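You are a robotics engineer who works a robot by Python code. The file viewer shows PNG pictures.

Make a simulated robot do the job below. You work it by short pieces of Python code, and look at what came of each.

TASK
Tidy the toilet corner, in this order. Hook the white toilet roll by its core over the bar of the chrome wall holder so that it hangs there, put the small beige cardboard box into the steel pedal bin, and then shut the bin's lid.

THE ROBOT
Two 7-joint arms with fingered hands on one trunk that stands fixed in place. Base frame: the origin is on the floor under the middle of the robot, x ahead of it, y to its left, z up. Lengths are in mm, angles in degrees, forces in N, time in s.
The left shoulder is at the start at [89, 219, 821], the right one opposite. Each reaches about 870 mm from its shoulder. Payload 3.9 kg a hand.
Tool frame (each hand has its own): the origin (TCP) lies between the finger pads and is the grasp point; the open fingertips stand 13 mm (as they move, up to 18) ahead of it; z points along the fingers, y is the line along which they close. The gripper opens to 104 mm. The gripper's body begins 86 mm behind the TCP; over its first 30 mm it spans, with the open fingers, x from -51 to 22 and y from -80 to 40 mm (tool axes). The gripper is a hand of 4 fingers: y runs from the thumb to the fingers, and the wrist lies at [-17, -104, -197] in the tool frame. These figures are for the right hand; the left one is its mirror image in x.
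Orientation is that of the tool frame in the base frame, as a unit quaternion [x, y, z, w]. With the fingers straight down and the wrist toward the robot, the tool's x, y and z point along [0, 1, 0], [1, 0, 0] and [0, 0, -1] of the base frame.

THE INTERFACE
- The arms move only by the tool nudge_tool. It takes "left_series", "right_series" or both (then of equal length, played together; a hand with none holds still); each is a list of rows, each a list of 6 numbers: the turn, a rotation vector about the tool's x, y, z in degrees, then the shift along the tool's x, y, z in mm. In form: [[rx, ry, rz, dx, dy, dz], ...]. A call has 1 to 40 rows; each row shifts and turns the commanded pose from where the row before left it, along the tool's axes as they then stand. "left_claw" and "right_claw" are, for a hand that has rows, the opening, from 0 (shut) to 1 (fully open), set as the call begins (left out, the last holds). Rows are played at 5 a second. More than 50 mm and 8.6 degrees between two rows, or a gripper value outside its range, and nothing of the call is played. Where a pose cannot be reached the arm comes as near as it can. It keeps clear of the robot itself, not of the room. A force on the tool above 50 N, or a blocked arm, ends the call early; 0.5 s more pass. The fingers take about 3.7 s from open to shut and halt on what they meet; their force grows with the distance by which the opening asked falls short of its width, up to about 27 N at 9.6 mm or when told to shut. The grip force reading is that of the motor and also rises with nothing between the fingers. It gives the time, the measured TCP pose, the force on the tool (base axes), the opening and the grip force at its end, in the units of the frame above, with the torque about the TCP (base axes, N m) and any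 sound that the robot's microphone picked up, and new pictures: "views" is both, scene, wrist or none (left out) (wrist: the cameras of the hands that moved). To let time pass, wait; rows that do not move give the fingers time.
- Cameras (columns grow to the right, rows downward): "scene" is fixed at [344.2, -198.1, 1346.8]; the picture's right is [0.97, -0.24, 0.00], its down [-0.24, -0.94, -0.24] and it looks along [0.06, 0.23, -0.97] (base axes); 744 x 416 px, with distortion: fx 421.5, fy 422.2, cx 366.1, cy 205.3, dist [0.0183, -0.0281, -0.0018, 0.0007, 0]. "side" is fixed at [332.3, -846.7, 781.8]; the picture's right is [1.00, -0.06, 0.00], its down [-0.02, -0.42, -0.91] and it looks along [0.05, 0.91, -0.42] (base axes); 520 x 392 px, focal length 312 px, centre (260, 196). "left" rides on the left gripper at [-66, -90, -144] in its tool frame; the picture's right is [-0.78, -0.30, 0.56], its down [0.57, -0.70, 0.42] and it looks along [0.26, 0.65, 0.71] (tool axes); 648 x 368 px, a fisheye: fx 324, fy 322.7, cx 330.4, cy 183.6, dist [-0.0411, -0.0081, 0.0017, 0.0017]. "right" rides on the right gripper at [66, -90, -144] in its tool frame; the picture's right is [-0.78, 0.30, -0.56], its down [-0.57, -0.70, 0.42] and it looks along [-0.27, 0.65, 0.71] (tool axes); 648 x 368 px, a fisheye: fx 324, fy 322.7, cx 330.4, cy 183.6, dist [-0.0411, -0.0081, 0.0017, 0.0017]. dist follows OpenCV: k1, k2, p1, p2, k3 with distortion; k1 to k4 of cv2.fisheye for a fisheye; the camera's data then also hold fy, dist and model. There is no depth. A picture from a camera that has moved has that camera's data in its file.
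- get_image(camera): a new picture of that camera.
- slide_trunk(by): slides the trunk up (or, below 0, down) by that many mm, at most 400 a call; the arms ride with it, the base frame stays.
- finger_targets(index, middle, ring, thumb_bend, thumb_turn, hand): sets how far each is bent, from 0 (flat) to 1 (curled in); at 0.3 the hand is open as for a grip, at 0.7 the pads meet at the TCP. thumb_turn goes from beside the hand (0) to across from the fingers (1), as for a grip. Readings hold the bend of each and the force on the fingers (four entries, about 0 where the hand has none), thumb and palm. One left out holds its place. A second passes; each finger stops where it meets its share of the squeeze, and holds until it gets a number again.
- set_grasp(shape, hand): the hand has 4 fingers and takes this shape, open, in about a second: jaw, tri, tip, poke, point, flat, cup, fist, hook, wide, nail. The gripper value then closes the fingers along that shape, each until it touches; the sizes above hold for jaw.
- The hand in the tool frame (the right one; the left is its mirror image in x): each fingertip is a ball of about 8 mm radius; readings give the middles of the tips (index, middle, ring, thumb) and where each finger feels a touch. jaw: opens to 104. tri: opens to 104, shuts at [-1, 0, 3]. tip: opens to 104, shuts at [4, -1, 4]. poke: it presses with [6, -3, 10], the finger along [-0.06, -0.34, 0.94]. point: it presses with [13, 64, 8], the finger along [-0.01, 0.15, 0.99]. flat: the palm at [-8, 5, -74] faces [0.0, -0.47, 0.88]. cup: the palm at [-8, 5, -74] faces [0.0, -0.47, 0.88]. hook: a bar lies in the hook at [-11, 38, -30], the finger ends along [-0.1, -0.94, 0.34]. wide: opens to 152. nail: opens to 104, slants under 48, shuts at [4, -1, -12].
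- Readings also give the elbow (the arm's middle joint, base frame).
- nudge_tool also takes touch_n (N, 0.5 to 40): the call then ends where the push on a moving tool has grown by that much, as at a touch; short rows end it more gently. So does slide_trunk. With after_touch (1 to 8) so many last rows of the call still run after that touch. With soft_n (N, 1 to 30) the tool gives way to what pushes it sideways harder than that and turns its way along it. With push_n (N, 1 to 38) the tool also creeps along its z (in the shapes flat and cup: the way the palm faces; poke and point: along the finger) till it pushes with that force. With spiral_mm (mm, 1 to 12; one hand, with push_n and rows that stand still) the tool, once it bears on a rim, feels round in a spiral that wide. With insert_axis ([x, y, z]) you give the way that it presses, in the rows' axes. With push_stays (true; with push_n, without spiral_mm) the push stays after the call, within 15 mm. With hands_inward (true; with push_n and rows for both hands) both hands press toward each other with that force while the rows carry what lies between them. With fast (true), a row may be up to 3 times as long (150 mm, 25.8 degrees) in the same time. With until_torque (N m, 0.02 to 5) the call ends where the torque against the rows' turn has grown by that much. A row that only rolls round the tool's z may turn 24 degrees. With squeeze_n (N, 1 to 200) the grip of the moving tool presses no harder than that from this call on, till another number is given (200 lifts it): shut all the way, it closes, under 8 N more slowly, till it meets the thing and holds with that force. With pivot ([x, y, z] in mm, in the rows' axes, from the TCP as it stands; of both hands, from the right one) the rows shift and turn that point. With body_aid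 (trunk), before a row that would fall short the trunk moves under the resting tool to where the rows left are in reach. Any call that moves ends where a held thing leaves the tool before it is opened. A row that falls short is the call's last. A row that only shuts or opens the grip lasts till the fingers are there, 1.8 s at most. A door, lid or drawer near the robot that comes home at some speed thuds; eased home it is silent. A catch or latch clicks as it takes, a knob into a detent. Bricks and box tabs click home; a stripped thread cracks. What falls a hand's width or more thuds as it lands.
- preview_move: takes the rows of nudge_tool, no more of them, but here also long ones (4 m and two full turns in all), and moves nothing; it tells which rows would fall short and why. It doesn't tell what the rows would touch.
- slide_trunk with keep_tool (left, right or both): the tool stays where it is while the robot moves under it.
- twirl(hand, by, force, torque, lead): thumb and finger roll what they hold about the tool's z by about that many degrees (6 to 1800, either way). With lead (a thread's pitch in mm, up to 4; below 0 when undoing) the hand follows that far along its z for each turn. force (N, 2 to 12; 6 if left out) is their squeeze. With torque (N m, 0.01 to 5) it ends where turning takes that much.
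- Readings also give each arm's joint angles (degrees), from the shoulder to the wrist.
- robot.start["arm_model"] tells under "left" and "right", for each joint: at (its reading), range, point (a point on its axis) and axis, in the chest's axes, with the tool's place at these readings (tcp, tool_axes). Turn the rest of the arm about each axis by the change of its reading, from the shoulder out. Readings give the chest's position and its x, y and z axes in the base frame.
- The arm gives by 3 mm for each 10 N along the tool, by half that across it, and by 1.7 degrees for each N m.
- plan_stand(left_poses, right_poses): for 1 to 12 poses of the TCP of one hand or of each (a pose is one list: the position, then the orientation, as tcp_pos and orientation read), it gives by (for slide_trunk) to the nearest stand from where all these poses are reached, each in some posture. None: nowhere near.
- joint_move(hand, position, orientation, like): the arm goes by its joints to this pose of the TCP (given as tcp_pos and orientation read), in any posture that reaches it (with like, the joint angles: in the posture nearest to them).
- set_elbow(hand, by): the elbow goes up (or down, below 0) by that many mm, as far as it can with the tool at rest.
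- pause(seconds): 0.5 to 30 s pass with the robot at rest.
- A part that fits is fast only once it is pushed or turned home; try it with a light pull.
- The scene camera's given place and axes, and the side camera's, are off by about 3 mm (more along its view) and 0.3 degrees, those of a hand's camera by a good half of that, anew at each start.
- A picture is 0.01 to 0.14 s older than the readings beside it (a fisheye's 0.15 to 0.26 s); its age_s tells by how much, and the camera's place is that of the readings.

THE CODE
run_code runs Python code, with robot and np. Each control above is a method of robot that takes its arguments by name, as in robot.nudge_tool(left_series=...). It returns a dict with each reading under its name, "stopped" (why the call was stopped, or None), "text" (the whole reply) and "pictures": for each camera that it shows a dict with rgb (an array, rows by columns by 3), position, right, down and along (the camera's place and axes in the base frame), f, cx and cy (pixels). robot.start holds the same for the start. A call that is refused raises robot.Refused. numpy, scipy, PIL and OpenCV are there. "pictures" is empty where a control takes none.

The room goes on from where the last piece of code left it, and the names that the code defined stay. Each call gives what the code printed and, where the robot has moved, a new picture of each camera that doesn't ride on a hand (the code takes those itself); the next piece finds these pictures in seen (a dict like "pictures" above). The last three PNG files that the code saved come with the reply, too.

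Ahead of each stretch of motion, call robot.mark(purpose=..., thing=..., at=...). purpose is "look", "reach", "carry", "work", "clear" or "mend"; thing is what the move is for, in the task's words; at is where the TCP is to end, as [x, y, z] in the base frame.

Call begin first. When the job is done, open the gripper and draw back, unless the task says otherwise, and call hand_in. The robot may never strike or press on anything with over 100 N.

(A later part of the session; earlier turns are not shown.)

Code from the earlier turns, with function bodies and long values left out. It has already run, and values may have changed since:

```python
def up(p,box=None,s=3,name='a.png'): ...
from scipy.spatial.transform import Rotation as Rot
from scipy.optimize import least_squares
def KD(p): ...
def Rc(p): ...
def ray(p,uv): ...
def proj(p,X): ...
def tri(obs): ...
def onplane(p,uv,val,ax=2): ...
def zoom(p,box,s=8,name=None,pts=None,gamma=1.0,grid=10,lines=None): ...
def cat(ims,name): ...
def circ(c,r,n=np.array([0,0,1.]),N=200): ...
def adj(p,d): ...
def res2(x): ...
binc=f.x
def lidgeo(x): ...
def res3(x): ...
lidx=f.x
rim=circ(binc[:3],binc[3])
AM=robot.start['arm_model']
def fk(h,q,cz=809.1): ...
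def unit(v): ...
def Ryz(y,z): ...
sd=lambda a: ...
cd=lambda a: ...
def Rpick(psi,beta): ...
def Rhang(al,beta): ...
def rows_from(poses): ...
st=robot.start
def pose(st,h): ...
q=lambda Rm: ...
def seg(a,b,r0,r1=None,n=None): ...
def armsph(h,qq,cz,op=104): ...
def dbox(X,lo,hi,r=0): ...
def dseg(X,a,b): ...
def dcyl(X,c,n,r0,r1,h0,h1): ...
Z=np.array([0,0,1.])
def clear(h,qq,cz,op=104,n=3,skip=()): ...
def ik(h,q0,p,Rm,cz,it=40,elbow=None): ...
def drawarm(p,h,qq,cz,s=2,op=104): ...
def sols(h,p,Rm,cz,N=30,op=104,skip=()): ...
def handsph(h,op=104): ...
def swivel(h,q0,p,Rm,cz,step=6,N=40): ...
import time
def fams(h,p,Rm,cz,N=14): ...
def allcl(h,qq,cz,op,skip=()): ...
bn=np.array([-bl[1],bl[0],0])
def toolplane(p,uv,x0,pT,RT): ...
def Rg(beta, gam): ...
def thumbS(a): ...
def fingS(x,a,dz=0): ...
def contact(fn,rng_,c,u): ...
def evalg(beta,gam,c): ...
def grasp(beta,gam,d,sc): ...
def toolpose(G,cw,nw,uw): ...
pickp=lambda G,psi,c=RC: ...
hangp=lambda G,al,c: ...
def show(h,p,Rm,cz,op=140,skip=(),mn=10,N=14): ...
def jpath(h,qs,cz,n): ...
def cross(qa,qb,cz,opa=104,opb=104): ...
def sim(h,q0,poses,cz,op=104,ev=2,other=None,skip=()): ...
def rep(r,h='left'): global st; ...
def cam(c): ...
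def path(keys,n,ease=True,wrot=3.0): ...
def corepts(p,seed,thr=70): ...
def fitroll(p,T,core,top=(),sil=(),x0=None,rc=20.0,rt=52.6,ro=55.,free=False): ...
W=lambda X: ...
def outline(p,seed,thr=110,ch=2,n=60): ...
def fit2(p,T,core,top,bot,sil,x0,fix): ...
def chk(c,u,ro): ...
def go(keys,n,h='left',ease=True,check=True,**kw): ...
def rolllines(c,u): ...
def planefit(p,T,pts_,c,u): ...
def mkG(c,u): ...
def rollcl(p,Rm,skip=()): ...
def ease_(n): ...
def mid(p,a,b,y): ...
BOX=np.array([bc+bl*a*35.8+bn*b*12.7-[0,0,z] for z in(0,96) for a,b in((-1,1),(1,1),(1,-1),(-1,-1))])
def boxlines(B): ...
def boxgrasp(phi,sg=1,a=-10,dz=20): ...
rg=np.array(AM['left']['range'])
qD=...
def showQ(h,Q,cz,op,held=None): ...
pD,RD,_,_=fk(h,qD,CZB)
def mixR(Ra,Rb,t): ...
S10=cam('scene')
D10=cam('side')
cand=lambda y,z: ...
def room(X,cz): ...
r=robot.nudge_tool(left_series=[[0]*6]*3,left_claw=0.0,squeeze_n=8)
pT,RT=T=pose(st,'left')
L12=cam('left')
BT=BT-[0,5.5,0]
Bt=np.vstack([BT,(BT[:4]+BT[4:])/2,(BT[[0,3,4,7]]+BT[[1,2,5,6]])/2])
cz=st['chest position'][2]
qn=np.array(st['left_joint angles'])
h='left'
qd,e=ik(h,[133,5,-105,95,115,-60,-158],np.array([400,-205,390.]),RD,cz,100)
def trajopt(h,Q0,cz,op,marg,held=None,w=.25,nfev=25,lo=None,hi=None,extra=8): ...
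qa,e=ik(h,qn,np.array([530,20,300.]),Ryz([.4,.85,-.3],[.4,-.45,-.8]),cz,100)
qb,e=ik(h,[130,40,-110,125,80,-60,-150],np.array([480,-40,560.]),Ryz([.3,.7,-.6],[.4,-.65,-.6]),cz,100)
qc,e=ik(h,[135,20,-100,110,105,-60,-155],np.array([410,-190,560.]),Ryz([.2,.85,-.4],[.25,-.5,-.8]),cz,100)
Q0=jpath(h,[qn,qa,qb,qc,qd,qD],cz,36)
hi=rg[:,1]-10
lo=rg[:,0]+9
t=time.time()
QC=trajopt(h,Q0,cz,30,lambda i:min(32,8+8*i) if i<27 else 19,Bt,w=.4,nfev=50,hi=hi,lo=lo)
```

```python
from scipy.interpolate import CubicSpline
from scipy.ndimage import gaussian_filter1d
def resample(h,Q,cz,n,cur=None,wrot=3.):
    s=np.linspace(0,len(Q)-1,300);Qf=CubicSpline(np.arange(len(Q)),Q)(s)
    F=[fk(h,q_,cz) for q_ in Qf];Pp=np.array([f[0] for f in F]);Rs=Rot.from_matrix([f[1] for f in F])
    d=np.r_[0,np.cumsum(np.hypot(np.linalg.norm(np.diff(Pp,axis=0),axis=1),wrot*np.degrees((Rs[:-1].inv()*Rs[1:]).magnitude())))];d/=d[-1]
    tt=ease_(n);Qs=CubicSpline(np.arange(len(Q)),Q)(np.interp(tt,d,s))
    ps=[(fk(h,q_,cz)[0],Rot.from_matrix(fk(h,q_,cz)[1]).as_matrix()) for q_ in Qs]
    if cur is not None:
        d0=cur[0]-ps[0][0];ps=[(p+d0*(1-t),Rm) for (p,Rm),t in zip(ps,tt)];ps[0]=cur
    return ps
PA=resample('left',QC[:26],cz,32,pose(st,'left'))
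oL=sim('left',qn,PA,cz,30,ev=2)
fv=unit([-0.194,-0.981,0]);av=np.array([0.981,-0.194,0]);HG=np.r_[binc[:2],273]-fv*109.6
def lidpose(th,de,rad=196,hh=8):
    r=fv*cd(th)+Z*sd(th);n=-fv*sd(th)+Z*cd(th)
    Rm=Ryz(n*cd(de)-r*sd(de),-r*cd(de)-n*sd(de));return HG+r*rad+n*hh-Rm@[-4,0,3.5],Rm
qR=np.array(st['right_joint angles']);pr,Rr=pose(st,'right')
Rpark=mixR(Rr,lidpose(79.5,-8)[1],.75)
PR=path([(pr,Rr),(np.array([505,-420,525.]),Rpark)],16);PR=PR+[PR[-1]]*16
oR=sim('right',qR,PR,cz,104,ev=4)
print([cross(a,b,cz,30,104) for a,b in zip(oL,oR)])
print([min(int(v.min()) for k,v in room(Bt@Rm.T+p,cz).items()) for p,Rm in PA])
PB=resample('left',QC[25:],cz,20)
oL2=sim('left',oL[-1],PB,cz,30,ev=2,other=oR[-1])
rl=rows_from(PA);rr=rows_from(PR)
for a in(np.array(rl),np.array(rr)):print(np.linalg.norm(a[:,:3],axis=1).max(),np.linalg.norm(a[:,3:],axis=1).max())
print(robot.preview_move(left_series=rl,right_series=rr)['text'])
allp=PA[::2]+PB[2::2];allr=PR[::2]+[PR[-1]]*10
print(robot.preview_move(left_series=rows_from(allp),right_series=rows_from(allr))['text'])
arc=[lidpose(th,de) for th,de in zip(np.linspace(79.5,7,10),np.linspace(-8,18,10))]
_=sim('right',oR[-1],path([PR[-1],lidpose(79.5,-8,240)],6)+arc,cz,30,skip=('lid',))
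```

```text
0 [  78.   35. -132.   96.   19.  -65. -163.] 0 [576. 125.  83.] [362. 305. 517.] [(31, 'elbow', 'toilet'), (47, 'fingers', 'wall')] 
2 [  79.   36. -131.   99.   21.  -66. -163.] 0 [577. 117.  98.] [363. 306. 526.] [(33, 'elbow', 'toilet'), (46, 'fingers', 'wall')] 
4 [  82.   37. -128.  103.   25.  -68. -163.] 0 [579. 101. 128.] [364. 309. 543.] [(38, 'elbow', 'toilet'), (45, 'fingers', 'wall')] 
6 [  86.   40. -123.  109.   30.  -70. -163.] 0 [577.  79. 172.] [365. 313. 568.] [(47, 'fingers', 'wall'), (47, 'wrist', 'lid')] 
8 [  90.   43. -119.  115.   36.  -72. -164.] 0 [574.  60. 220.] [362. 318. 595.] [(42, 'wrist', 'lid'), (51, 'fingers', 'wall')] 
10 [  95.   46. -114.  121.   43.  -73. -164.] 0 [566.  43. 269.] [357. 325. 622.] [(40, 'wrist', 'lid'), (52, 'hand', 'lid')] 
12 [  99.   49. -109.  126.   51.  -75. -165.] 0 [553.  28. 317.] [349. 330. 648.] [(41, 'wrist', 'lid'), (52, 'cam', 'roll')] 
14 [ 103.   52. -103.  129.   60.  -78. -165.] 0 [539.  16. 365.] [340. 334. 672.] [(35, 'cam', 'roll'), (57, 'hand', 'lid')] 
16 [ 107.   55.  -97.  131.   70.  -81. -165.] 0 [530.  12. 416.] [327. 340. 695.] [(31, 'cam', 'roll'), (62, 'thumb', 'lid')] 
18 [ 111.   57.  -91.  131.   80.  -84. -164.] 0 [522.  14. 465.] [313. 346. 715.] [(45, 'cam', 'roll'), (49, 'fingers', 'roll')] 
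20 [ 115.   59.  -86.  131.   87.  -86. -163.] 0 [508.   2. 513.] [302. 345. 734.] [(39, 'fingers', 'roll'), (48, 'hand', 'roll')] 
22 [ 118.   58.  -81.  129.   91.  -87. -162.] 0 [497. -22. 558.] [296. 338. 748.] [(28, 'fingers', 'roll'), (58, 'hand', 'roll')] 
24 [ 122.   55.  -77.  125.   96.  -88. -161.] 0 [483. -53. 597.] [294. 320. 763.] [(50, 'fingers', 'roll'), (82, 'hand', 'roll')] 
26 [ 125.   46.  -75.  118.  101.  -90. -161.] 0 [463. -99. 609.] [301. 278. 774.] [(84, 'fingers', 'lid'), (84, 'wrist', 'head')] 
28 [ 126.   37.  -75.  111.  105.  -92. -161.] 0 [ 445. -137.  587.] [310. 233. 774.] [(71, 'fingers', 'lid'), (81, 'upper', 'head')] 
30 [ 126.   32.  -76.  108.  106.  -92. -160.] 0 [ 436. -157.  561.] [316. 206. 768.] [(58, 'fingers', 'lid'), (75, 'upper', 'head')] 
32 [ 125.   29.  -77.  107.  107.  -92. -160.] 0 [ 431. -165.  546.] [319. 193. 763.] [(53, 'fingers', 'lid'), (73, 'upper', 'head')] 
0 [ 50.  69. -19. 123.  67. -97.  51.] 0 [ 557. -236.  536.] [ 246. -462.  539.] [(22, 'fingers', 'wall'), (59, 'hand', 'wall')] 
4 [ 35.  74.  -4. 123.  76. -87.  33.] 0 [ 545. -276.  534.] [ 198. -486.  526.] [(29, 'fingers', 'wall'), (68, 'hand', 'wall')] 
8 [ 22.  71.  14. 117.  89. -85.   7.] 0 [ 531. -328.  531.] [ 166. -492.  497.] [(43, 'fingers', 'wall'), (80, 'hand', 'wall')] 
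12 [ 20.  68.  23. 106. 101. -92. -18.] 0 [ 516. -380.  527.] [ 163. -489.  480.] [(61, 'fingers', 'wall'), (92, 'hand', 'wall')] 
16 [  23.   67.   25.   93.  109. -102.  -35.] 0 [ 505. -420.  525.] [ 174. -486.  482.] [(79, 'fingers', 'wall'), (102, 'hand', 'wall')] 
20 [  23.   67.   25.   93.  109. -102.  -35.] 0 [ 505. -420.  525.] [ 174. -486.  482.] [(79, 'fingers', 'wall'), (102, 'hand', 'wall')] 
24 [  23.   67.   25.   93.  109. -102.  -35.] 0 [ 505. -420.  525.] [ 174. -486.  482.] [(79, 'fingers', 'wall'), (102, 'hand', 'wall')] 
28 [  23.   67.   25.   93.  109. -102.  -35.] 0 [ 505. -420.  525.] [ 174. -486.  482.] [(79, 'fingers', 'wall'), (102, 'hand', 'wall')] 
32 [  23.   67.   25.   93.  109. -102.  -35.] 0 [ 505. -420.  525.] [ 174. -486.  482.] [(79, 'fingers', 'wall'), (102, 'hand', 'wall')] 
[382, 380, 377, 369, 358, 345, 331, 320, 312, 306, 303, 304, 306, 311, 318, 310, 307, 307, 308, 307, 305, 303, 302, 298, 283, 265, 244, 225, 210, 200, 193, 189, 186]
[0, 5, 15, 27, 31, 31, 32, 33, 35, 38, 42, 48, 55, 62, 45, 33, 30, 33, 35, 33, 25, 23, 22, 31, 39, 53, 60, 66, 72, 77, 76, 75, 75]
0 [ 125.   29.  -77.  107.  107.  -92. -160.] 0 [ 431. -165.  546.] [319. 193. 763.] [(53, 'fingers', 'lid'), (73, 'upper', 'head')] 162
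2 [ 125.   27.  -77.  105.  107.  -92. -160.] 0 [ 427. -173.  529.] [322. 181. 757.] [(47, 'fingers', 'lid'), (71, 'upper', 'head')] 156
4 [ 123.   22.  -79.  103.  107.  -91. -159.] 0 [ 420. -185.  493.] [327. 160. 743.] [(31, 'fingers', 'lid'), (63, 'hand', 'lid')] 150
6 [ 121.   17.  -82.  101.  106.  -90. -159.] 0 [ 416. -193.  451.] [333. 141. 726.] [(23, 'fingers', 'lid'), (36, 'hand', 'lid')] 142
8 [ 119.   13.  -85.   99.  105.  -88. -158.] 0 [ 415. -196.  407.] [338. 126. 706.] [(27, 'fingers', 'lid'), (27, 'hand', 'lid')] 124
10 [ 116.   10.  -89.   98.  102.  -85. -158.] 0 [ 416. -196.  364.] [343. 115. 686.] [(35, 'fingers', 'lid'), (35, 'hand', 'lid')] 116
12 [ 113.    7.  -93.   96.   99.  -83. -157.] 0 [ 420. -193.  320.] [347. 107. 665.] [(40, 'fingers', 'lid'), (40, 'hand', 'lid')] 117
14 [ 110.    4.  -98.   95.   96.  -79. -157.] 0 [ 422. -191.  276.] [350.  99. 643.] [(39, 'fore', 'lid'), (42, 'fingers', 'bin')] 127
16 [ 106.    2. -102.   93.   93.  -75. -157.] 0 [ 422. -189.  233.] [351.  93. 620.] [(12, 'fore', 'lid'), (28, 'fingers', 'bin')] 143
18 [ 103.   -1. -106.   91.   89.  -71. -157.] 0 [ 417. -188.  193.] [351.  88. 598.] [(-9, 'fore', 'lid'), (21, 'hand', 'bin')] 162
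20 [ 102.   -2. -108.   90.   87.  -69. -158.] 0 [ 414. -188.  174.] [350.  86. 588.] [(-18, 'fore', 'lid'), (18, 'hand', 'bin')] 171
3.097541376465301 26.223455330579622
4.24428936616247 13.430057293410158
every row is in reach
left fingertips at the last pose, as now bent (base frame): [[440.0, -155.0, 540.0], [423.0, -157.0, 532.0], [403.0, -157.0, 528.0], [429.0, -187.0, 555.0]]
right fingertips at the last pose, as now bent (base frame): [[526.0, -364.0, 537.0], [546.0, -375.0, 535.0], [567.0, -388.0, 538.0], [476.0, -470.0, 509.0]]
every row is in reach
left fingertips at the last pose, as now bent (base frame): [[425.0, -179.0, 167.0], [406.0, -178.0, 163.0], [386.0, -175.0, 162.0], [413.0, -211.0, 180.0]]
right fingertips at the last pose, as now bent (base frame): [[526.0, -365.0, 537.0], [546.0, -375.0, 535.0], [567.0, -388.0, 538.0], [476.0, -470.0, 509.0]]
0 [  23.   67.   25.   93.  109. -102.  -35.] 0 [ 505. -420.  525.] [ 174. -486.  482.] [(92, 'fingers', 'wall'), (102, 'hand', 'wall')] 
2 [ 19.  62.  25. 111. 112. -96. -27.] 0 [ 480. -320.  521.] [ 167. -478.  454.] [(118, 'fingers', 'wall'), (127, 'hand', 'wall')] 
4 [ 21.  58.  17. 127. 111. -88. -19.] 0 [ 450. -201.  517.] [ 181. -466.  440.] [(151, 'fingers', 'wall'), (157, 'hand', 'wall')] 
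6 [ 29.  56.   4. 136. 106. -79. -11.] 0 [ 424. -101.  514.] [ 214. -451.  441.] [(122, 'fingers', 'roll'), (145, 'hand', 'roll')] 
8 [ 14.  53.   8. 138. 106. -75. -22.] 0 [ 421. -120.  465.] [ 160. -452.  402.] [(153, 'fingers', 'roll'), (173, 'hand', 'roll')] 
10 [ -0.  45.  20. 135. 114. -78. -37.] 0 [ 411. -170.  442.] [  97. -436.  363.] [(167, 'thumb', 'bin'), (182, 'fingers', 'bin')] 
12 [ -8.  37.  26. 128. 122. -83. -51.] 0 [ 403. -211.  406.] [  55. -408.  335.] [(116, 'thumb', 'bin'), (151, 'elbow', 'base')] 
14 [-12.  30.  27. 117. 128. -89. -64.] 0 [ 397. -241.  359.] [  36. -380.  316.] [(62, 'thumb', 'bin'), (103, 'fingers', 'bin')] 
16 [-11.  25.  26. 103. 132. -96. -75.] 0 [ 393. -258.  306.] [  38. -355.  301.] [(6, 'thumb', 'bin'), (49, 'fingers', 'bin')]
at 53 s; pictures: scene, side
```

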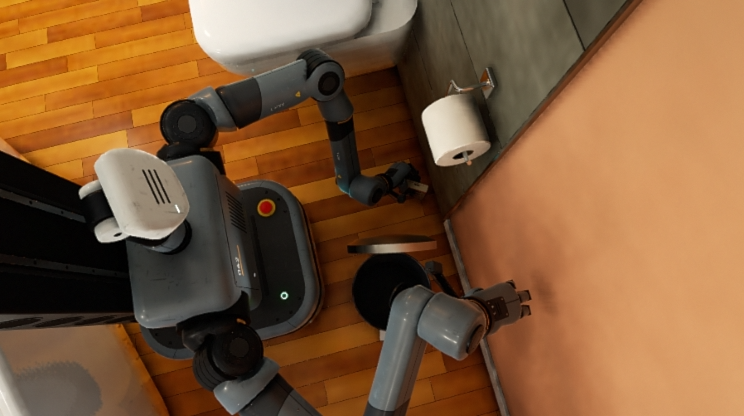

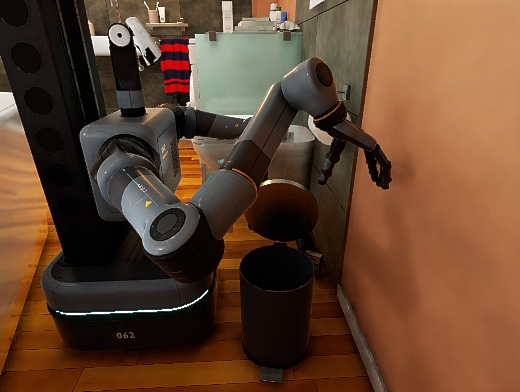

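```python
edges=[(0,1),(1,2),(2,3),(3,0),(4,5),(5,6),(6,7),(7,4),(0,4),(1,5),(2,6),(3,7)]
Bd=np.vstack([BT[a]+np.outer(np.linspace(0,1,9),BT[b]-BT[a]) for a,b in edges])
PA2=[(p+np.array([-6,7,3])*np.exp(-((i-21)/3.)**2),Rm) for i,(p,Rm) in enumerate(PA)]
bcl=[min(int(v.min()) for k,v in room(Bd@Rm.T+p,cz).items() if k!='floor') for p,Rm in PA2];print(bcl)
oL=sim('left',qn,PA2,cz,30,ev=40);acl=[clear('left',s,cz,30,1)[0][0] for s in oL];print(acl)
PR=path([(pr,Rr),(np.array([505,-390,525.]),Rpark)],16);PR=PR+[PR[-1]]*16
rl=rows_from(PA2);rr=rows_from(PR)
pv=robot.preview_move(left_series=rl,right_series=rr)['text'];print(pv)
if 'every row is in reach' in pv and min(bcl)>=20 and min(acl)>=22:
    robot.mark(purpose='carry',thing='small beige cardboard box',at=[416.,-188.,185.])
    r=robot.nudge_tool(left_series=rl,right_series=rr,right_claw=0.55);rep(r);rep(r,'right')
    pT,RT=T=pose(st,'left');a_,b_,_=lidgeo(lidx);ln=boxlines(W(BT))+[a_,b_,rim]
    L13=cam('left');zoom(L13,(0,0,648,368),2,'a.png',gamma=.6,grid=50,lines=ln)
    R13=cam('right');zoom(R13,(0,0,648,368),2,'b.png',gamma=.6,grid=50,lines=ln)
```

```text
[35, 34, 33, 32, 31, 31, 32, 33, 35, 38, 42, 48, 55, 62, 45, 33, 30, 34, 37, 37, 22, 20, 27, 34, 40, 53, 60, 66, 71, 74, 75, 75, 75]
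0 [  78.   35. -132.   96.   19.  -65. -163.] 0 [576. 125.  83.] [362. 305. 517.] [(31, 'elbow', 'toilet'), (47, 'fingers', 'wall')] 
32 [ 125.   29.  -77.  107.  107.  -92. -160.] 0 [ 431. -165.  546.] [318. 193. 764.] [(53, 'fingers', 'lid'), (73, 'upper', 'head')] 
[31, 31, 33, 35, 38, 43, 47, 44, 42, 41, 40, 39, 41, 41, 35, 32, 31, 34, 47, 46, 42, 34, 30, 36, 51, 71, 84, 79, 71, 63, 58, 55, 53]
every row is in reach
left fingertips at the last pose, as now bent (base frame): [[440.0, -156.0, 540.0], [423.0, -157.0, 532.0], [403.0, -157.0, 528.0], [429.0, -187.0, 555.0]]
right fingertips at the last pose, as now bent (base frame): [[526.0, -334.0, 537.0], [546.0, -345.0, 535.0], [566.0, -358.0, 538.0], [476.0, -439.0, 509.0]]
stopped: None t 59.3 chest [1.0, 0.2, 559.9]
   left_tcp_pos [428.4, -162.4, 542.6]
   left_orientation [0.0, 0.944, -0.264, 0.198]
   left_contact_force [0.0, 0.5, -0.7]
   left_moment [0.03, -0.01, 0.02]
   left_opening 16.0
   left_gripper_force 8.1
   left_shape wide
   left_bend [0.66, 0.65, 0.66, 0.6, 1.0]
   left_finger forces [6.0, 1.8, 1.8, 0.1, 9.2, 0.0]
   left_fingertips [[-8.2, 12.2, 3.9], [11.0, 12.2, 4.5], [30.9, 14.3, -0.3], [0.4, -23.9, 3.1]]
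   left_touch [[-8.6, 6.7, 3.9], [10.7, 6.4, 4.1], [30.5, 8.4, 0.4], [0.4, -18.2, 3.0]]
   left_joint angles [124.6, 29.5, -76.4, 107.7, 106.1, -92.2, -159.2]
   left_elbow [320.6, 196.9, 765.6]
   left joints allow a turn about the tool's z of [20.0, -200.0]
   trunk travel left (down, up) [-12.0, 928.0]
stopped: None t 59.3 chest [1.0, 0.2, 559.9]
   right_tcp_pos [505.9, -391.3, 525.5]
   right_orientation [0.265, 0.956, 0.125, 0.013]
   right_contact_force [0.5, -0.6, 0.7]
   right_moment [0.01, 0.0, 0.0]
   right_opening 56.7
   right_gripper_force 0.0
   right_shape jaw
   right_bend [0.48, 0.48, 0.48, 0.48, 1.0]
   right_finger forces [0.0, 0.1, 0.1, 0.0, 0.0, 0.1]
   right_fingertips [[10.3, 36.2, 4.1], [-11.1, 36.7, 4.1], [-33.9, 36.4, -0.4], [-0.2, -37.0, 3.1]]
   right_joint angles [22.9, 64.6, 24.4, 98.8, 107.8, -99.7, -31.7]
   right_elbow [174.9, -482.2, 471.0]
   right joints allow a turn about the tool's z of [220.0, -50.0]
   trunk travel left (down, up) [-12.0, 928.0]
at 59 s; pictures: scene, side, a.png, b.png
```

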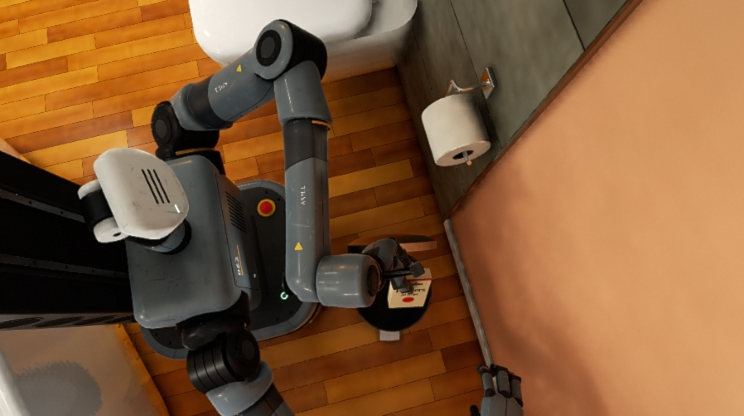

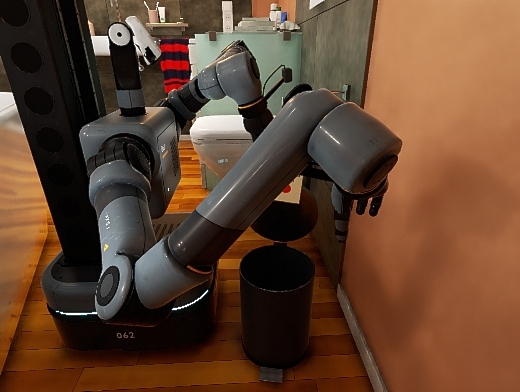

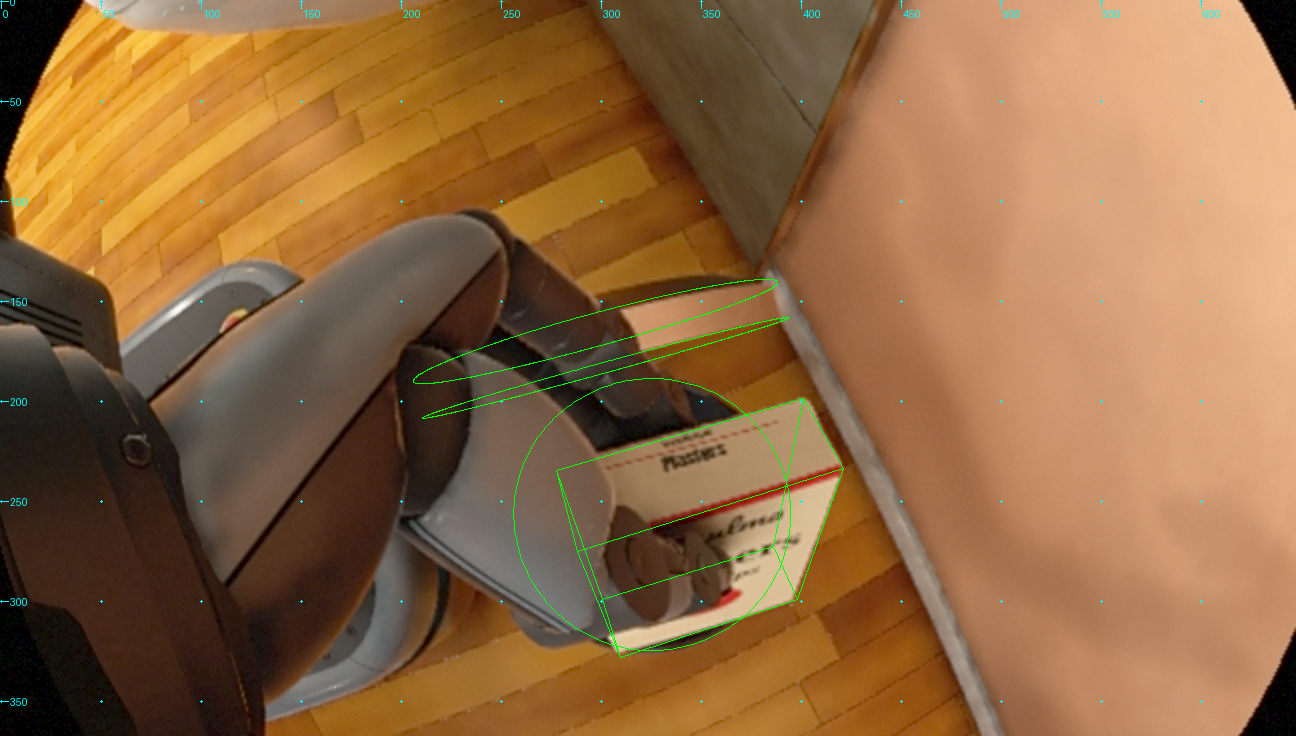

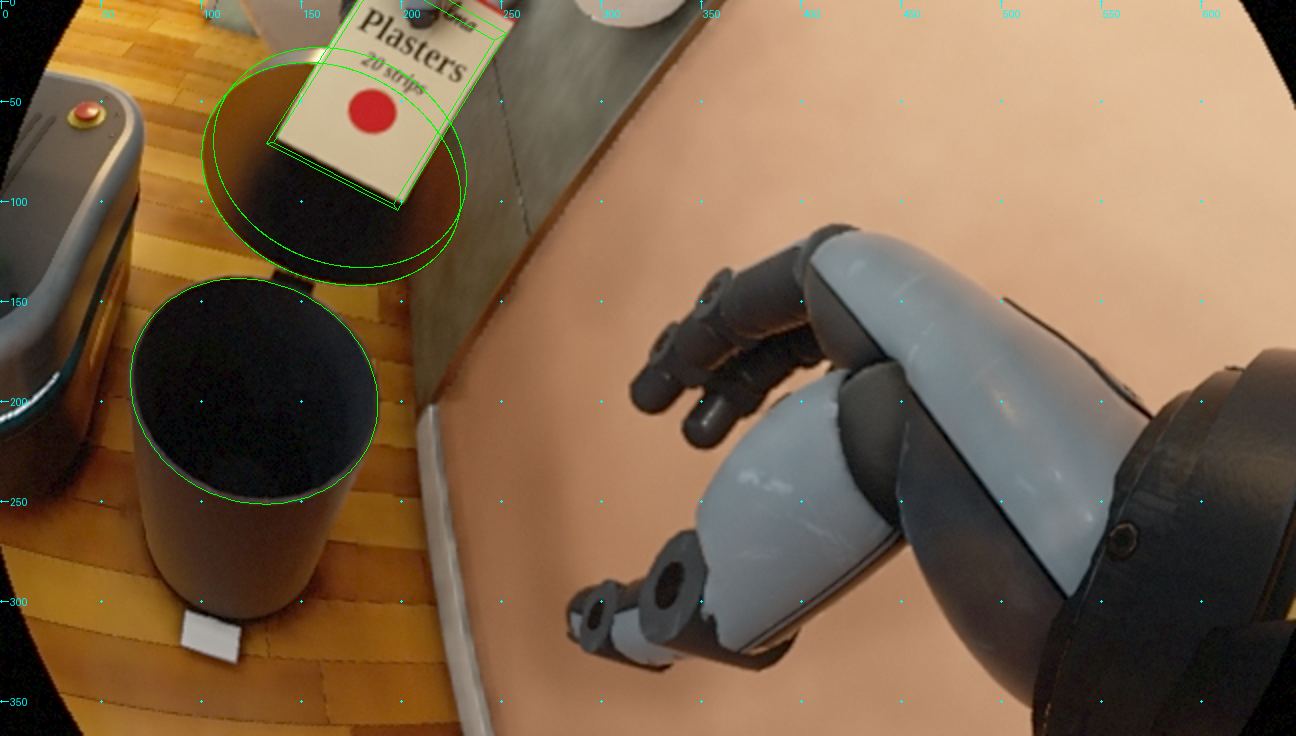

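```python
cz=st['chest position'][2];qn=np.array(st['left_joint angles']);cur=pose(st,'left')
qRn=np.array(st['right_joint angles'])
def mk(x):
    R1=Rot.from_rotvec(x[3:6],degrees=True).as_matrix()@RD;R2_=Rot.from_rotvec(x[8:11],degrees=True).as_matrix()@RD
    return [(np.array([x[11],x[12],455.]),mixR(cur[1],R2_,.5)),(np.array([x[6],x[7],335.]),R2_),(x[:3],R1)]
def ikstep(h,qq,p,Rm,cz):
    for i in range(3):
        pc,Rcur,pp,ax=fk(h,qq,cz);e=np.r_[(p-pc)/300,Rot.from_matrix(Rm@Rcur.T).as_rotvec()];J=np.r_[np.cross(ax,pc-pp).T/300,ax.T]
        qq=qq+np.degrees(J.T@np.linalg.solve(J@J.T+1e-4*np.eye(6),e))
    return qq
def res(x,q0=None):
    ps=path([cur]+mk(x),14,False);qq=qn.copy();r=[]
    for i,(p,Rm) in enumerate(ps[1:]):
        qq=ikstep('left',qq,p,Rm,cz);c=allcl('left',qq,cz,44 if i==13 else 28)
        r+=[np.minimum(c[k]-(20 if k in('upper','elbow','fore','wrist') else (17 if i>7 else 26)),0) for k in c]
        r.append(np.minimum(room(Bd@Rm.T+p,cz)['bin']-17,0));r.append(3*np.maximum(0,rg[:,0]+9-qq))
    return np.r_[np.concatenate(r),(BT@Rm.T+p)[:,2].min()*.03,(x[3:6]-x[8:11])*.02,x[8:11]*.01]
f=least_squares(res,[420,-188,220,0,0,0,418,-195,0,0,0,416,-195],diff_step=None,max_nfev=40);print(f.x,f.cost)
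ps=path([cur]+mk(f.x),16,False);o=sim('left',qn,ps,cz,30,other=qRn);print((BT@ps[-1][1].T+ps[-1][0])[:,2].min(),ps[-1][1]);xD=f.x
```

```text
[ 412.31 -189.37  203.33   16.23   -5.74   -0.94  415.95 -197.38    8.03   -1.95    3.44  416.59 -197.3 ] 5.627035046003304
0 [ 124.   30.  -77.  108.  106.  -92. -159.] 0 [ 428. -162.  543.] [321. 196. 762.] [(50, 'fingers', 'lid'), (74, 'upper', 'head')] 142
2 [ 124.   22.  -79.  103.  106.  -92. -159.] 0 [ 421. -184.  504.] [325. 160. 749.] [(39, 'fingers', 'lid'), (68, 'upper', 'head')] 130
4 [ 123.   16.  -82.   99.  106.  -92. -159.] 0 [ 417. -197.  464.] [327. 131. 732.] [(29, 'fingers', 'lid'), (50, 'hand', 'lid')] 134
6 [ 121.   11.  -85.   97.  105.  -92. -160.] 0 [ 416. -197.  422.] [331. 115. 713.] [(30, 'fingers', 'lid'), (33, 'hand', 'lid')] 115
8 [ 118.    7.  -88.   93.  104.  -91. -161.] 0 [ 416. -197.  378.] [334.  98. 691.] [(38, 'hand', 'lid'), (39, 'fingers', 'lid')] 101
10 [ 115.    2.  -92.   90.  103.  -90. -162.] 0 [ 416. -197.  334.] [334.  81. 667.] [(49, 'fingers', 'lid'), (49, 'hand', 'lid')] 95
12 [ 113.   -3.  -97.   87.  100.  -88. -162.] 0 [ 415. -196.  290.] [331.  64. 644.] [(45, 'thumb', 'bin'), (52, 'fingers', 'bin')] 97
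14 [ 110.   -8. -102.   83.   98.  -87. -163.] 0 [ 414. -193.  247.] [325.  47. 619.] [(34, 'fingers', 'bin'), (38, 'fore', 'lid')] 105
16 [ 107.  -14. -107.   78.   96.  -86. -163.] 0 [ 412. -189.  203.] [315.  32. 591.] [(17, 'hand', 'bin'), (20, 'fore', 'lid')] 123
111.5454496711569 [[-0.95  0.16  0.28]
 [ 0.12  0.98 -0.14]
 [-0.3  -0.1  -0.95]]
at 59 s; pictures: none, as the robot has not moved
```

```python
print([int(room(Bd@Rm.T+p,cz)['bin'].min()) for p,Rm in ps])
robot.mark(purpose='carry',thing='small beige cardboard box',at=[412.,-189.,200.])
r=go([ps[2],ps[4],ps[7],ps[10],ps[14]],15)
pT,RT=T=pose(st,'left');cz=st['chest position'][2];print(clear('left',st['left_joint angles'],cz,30,5))
R14=cam('right');D14=cam('side');S14=cam('scene');L14=cam('left')
cat([zoom(R14,(0,0,260,300),3,gamma=.5,grid=50),zoom(D14,(170,90,340,320),4,gamma=.5,grid=50)],'a.png')
cat([drawarm(S14,'left',st['left_joint angles'],cz,4,30).crop((1000,400,1900,1450))],'b.png')
zoom(L14,(0,0,648,368),2,'c.png',gamma=.5,grid=50)
```

```text
[197, 176, 155, 133, 113, 93, 73, 52, 33, 25, 18, 20, 22, 24, 26, 29, 31]
stopped: None t 62.7 chest [-0.4, -0.2, 560.2]
   left_tcp_pos [415.8, -196.0, 249.7]
   left_orientation [0.054, 0.985, -0.083, 0.139]
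   left_contact_force [-0.9, 0.9, -0.8]
   left_moment [-0.01, -0.01, -0.01]
   left_opening 15.4
   left_gripper_force 8.0
   left_shape wide
   left_bend [0.66, 0.66, 0.66, 0.6, 1.0]
   left_finger forces [5.7, 2.4, 1.6, 0.1, 9.4, 0.0]
   left_fingertips [[-8.2, 12.2, 3.9], [11.0, 12.2, 4.5], [30.9, 14.3, -0.3], [0.4, -23.9, 3.1]]
   left_touch [[-7.8, 8.1, 3.4], [11.2, 6.4, 4.0], [30.4, 7.3, 0.4], [0.0, -18.3, 2.8]]
   left_joint angles [99.3, -6.8, -95.3, 82.6, 86.2, -96.7, -162.7]
   left_elbow [339.1, 66.0, 576.9]
   left joints allow a turn about the tool's z of [10.0, -230.0]
   trunk travel left (down, up) [-12.0, 928.0]
[(15, 'fore', 'lid'), (37, 'fingers', 'bin'), (39, 'thumb', 'bin'), (47, 'hand', 'bin'), (69, 'fingers', 'lid')]
at 63 s; pictures: scene, side, a.png, b.png, c.png
```

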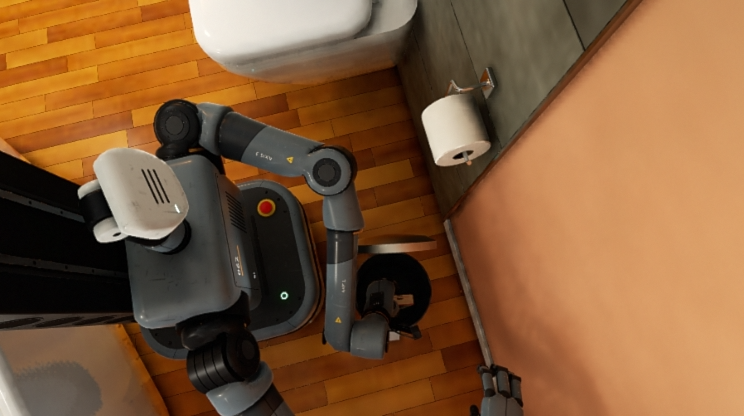

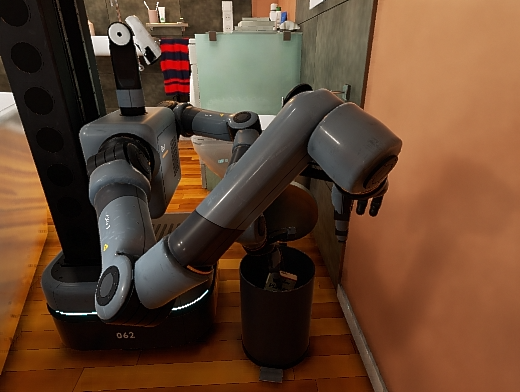

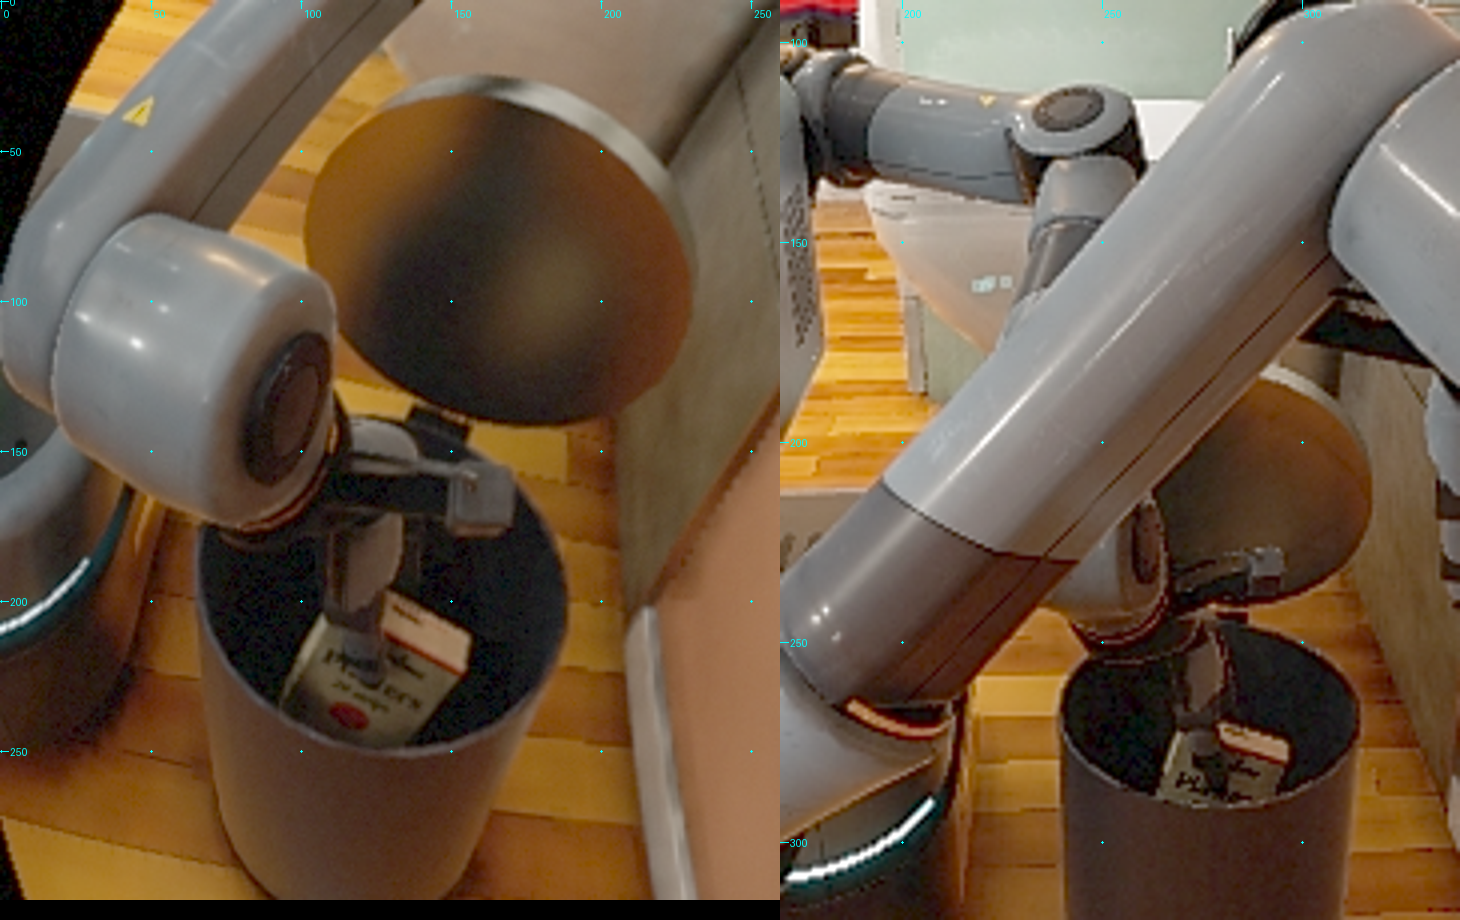

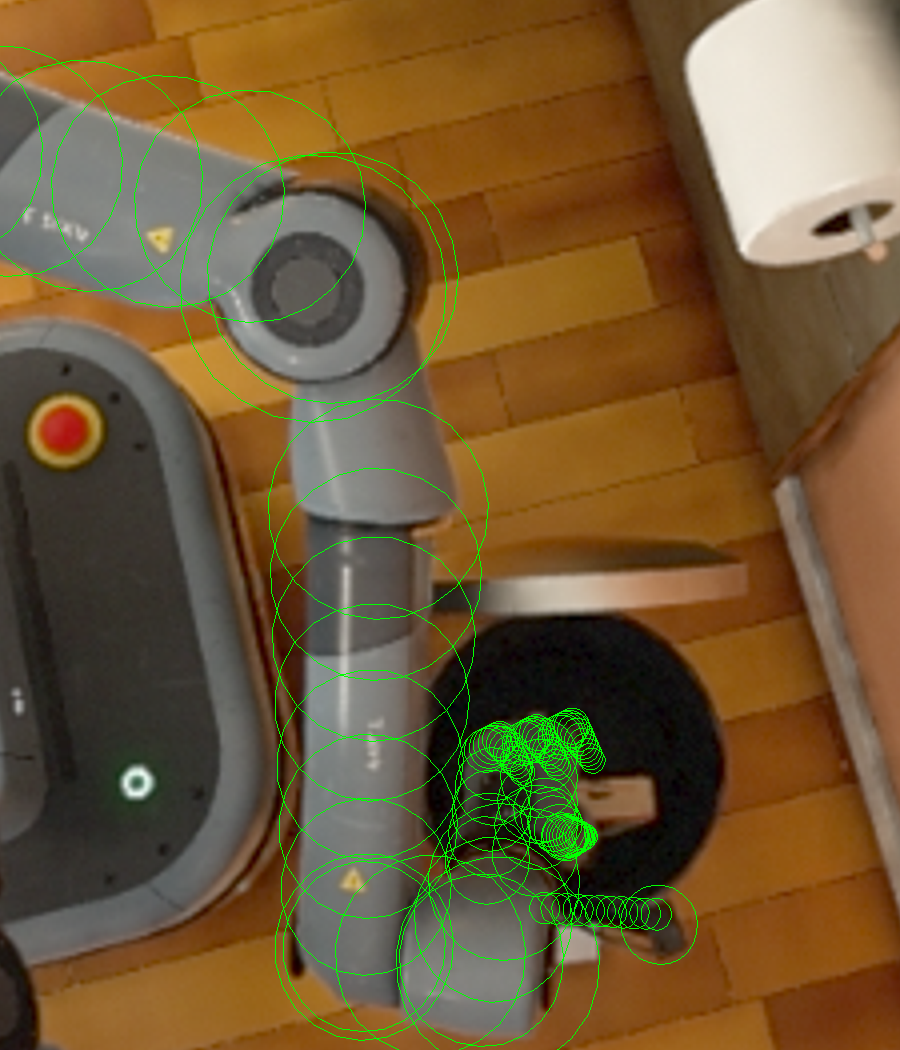

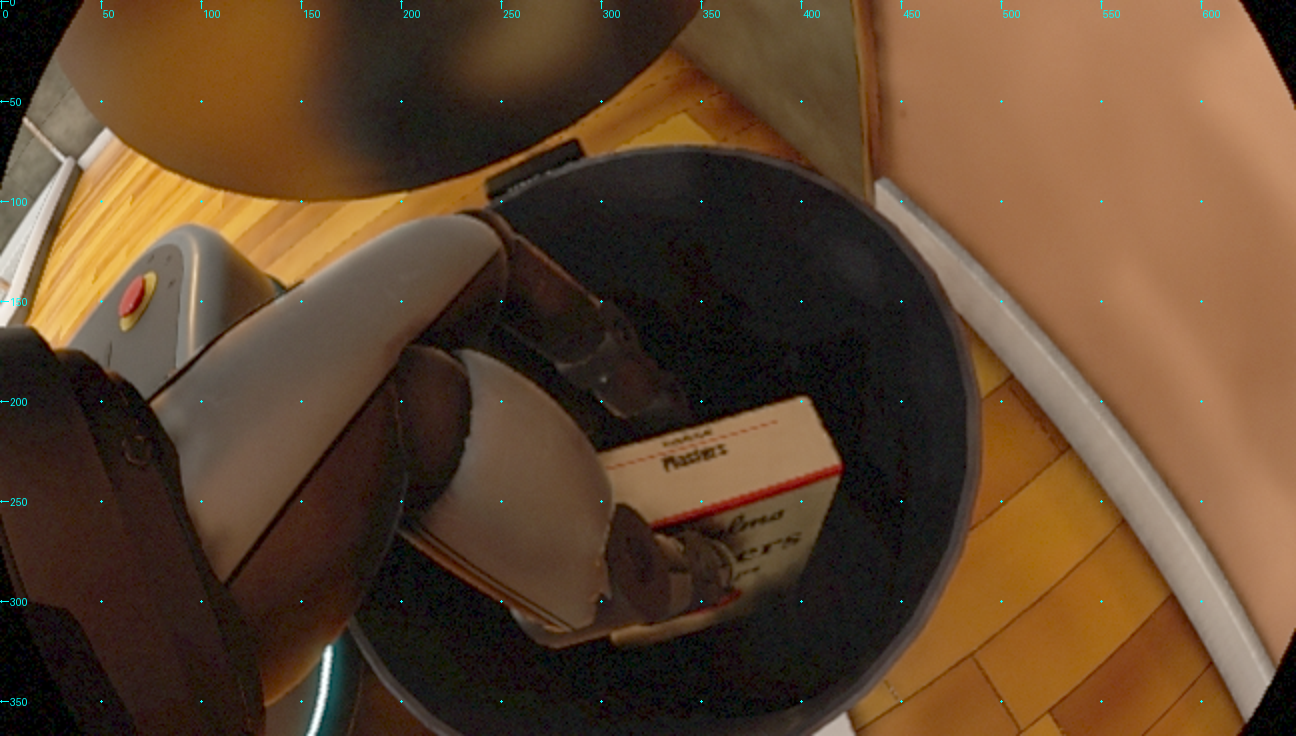

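```python
qn=np.array(st['left_joint angles']);cur=pose(st,'left');pm,Rmm,_,_=fk('left',qn,cz);print(pm,cur[0])
sw=swivel('left',qn,pm,Rmm,cz,8,8)
for s in sw:print(s.round(),fk('left',s,cz)[2][3].round(),clear('left',s,cz,30,2,skip=('bin',)))
def lastopt(q0,mf):
    def res(x):
        ps=path([cur,(x[:3],Rot.from_rotvec(x[3:],degrees=True).as_matrix()@cur[1])],4,False);qq=q0.copy();r=[]
        for i,(p,Rm) in enumerate(ps[1:]):
            qq=ikstep('left',qq,p,Rm,cz);c=allcl('left',qq,cz,42 if i==3 else 28)
            r+=[np.minimum(c[k]-(mf if k in('upper','elbow','fore','wrist') else 14),0) for k in c]
            r.append(np.minimum(room(Bd@Rm.T+p,cz)['bin']-12,0));r.append(3*np.maximum(0,rg[:,0]+9-qq))
        return np.r_[np.concatenate(r),(BT@Rm.T+p)[:,2].min()*.03,x[3:]*.02]
    f=least_squares(res,[413,-190,215,1,1,1]);x=f.x
    ps=path([cur,(x[:3],Rot.from_rotvec(x[3:],degrees=True).as_matrix()@cur[1])],4,False);print(x,'low',(BT@ps[-1][1].T+ps[-1][0])[:,2].min());sim('left',q0,ps,cz,30)
    return ps[-1]
A0=lastopt(qn,14)
qup=min(sw,key=lambda s:abs(fk('left',s,cz)[2][3][2]-660));A1=lastopt(qup,25)
```

```text
[ 415.9  -195.75  249.66] [ 415.8 -196.   249.7]
[ 134.  -17. -114.   80.  125.  -69. -171.] [253.  -8. 678.] [(10, 'upper', 'head'), (29, 'elbow', 'head')]
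[ 130.  -15. -112.   80.  120.  -72. -169.] [268.   1. 672.] [(21, 'upper', 'head'), (45, 'elbow', 'head')]
[ 126.  -14. -110.   81.  115.  -75. -167.] [283.  11. 664.] [(33, 'upper', 'head'), (62, 'elbow', 'head')]
[ 122.  -12. -107.   81.  110.  -78. -165.] [296.  21. 654.] [(43, 'upper', 'head'), (64, 'fore', 'lid')]
[ 117.  -10. -105.   82.  105.  -82. -164.] [308.  31. 642.] [(54, 'upper', 'head'), (55, 'fore', 'lid')]
[ 113.   -9. -103.   82.  100.  -85. -163.] [319.  41. 628.] [(45, 'fore', 'lid'), (64, 'upper', 'head')]
[ 108.   -8. -100.   82.   96.  -89. -163.] [327.  50. 612.] [(35, 'fore', 'lid'), (69, 'fingers', 'lid')]
[ 104.   -7.  -98.   83.   91.  -93. -163.] [334.  59. 595.] [(25, 'fore', 'lid'), (69, 'fingers', 'lid')]
[  99.   -7.  -95.   83.   86.  -97. -163.] [339.  67. 577.] [(15, 'fore', 'lid'), (69, 'fingers', 'lid')]
[  95.   -7.  -93.   83.   81. -100. -163.] [342.  73. 558.] [(6, 'fore', 'lid'), (69, 'fingers', 'lid')]
[  90.   -7.  -90.   82.   77. -104. -164.] [343.  79. 539.] [(-2, 'fore', 'lid'), (69, 'fingers', 'lid')]
[  86.   -7.  -88.   82.   72. -108. -165.] [342.  84. 519.] [(-10, 'fore', 'lid'), (69, 'fingers', 'lid')]
[  81.   -8.  -85.   82.   67. -111. -166.] [338.  87. 500.] [(-17, 'fore', 'lid'), (69, 'fingers', 'lid')]
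[ 400.38 -198.04  218.6     3.14   -4.38   -8.62] low 127.99922395432321
0 [  99.   -7.  -95.   82.   86.  -97. -163.] 0 [ 416. -196.  250.] [339.  66. 577.] [(15, 'fore', 'lid'), (37, 'fingers', 'bin')] 
2 [  99.   -9.  -98.   84.   84.  -96. -163.] 0 [ 408. -197.  234.] [334.  59. 572.] [(14, 'fore', 'lid'), (27, 'fingers', 'bin')] 
4 [  99.  -11. -102.   84.   81.  -95. -163.] 0 [ 400. -198.  219.] [329.  51. 567.] [(14, 'fore', 'lid'), (14, 'hand', 'bin')] 
[ 416.33 -181.47  177.4   -11.2     0.7    14.08] low 88.08078105318047
0 [ 126.  -14. -110.   81.  115.  -75. -167.] 0 [ 416. -196.  250.] [282.  11. 663.] [(33, 'upper', 'head'), (37, 'fingers', 'bin')] 
2 [ 122.  -14. -113.   82.  115.  -68. -159.] 0 [ 416. -189.  214.] [291.  15. 649.] [(21, 'hand', 'bin'), (22, 'fingers', 'bin')] 
4 [ 119.  -14. -117.   82.  114.  -60. -152.] 0 [ 416. -181.  177.] [299.  20. 634.] [(14, 'hand', 'bin'), (15, 'fingers', 'bin')]
at 63 s; pictures: none, as the robot has not moved
```

```python
robot.mark(purpose='carry',thing='small beige cardboard box',at=[416.,-182.,183.])
r=robot.set_elbow(hand='left',by=80);rep(r)
cz=st['chest position'][2];tgt=(np.array([416.3,-182,183.]),A1[1])
o=sim('left',st['left_joint angles'],path([pose(st,'left'),tgt],4,False),cz,30)
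cl=[c for c in clear('left',o[-1],cz,30,8) if c[2]=='lid'];print(cl)
if cl[0][0]>=18:
    r=go([tgt],7,touch_n=3)
    cz=st['chest position'][2];print(clear('left',st['left_joint angles'],cz,42,5));pT,RT=T=pose(st,'left');print(W(BT))
R14=cam('right');D14=cam('side');L14=cam('left')
cat([zoom(R14,(0,0,260,300),3,gamma=.5,grid=50),zoom(D14,(170,90,340,320),4,gamma=.5,grid=50)],'a.png')
zoom(L14,(0,0,648,368),2,'c.png',gamma=.5,grid=50)
```

```text
stopped: None t 63.3 chest [1.6, 1.2, 560.1]
   left_tcp_pos [415.7, -196.1, 249.2]
   left_orientation [0.054, 0.985, -0.084, 0.139]
   left_contact_force [0.4, -0.1, -1.0]
   left_moment [0.04, -0.01, -0.03]
   left_opening 15.4
   left_gripper_force 7.3
   left_shape wide
   left_bend [0.66, 0.66, 0.66, 0.6, 1.0]
   left_finger forces [5.5, 2.3, 1.6, 0.0, 9.4, 0.0]
   left_fingertips [[-8.2, 12.2, 3.9], [11.0, 12.2, 4.5], [30.9, 14.3, -0.3], [0.4, -23.9, 3.1]]
   left_touch [[-8.7, 7.0, 4.0], [11.1, 7.6, 3.8], [30.5, 6.8, 0.5], [-0.3, -18.5, 3.0]]
   left_joint angles [101.8, -6.9, -96.6, 82.7, 88.7, -94.7, -162.5]
   left_elbow [337.0, 62.2, 585.5]
   left hand out of reach, approached as far as the arm can row 1
   trunk travel left (down, up) [-12.0, 928.0]
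0 [ 102.   -7.  -97.   83.   89.  -95. -162.] 0 [ 416. -196.  249.] [337.  62. 586.] [(20, 'fore', 'lid'), (37, 'fingers', 'bin')] 
2 [  97.   -6.  -99.   84.   87.  -89. -155.] 0 [ 416. -189.  216.] [344.  75. 569.] [(-2, 'fore', 'lid'), (22, 'fingers', 'bin')] 
4 [  93.   -4. -101.   85.   85.  -83. -147.] 0 [ 416. -182.  183.] [350.  89. 551.] [(-23, 'fore', 'lid'), (14, 'hand', 'bin')] 
[(-23, 'fore', 'lid'), (63, 'fingers', 'lid'), (63, 'hand', 'lid')]
at 63 s; pictures: scene, side, a.png, c.png
```

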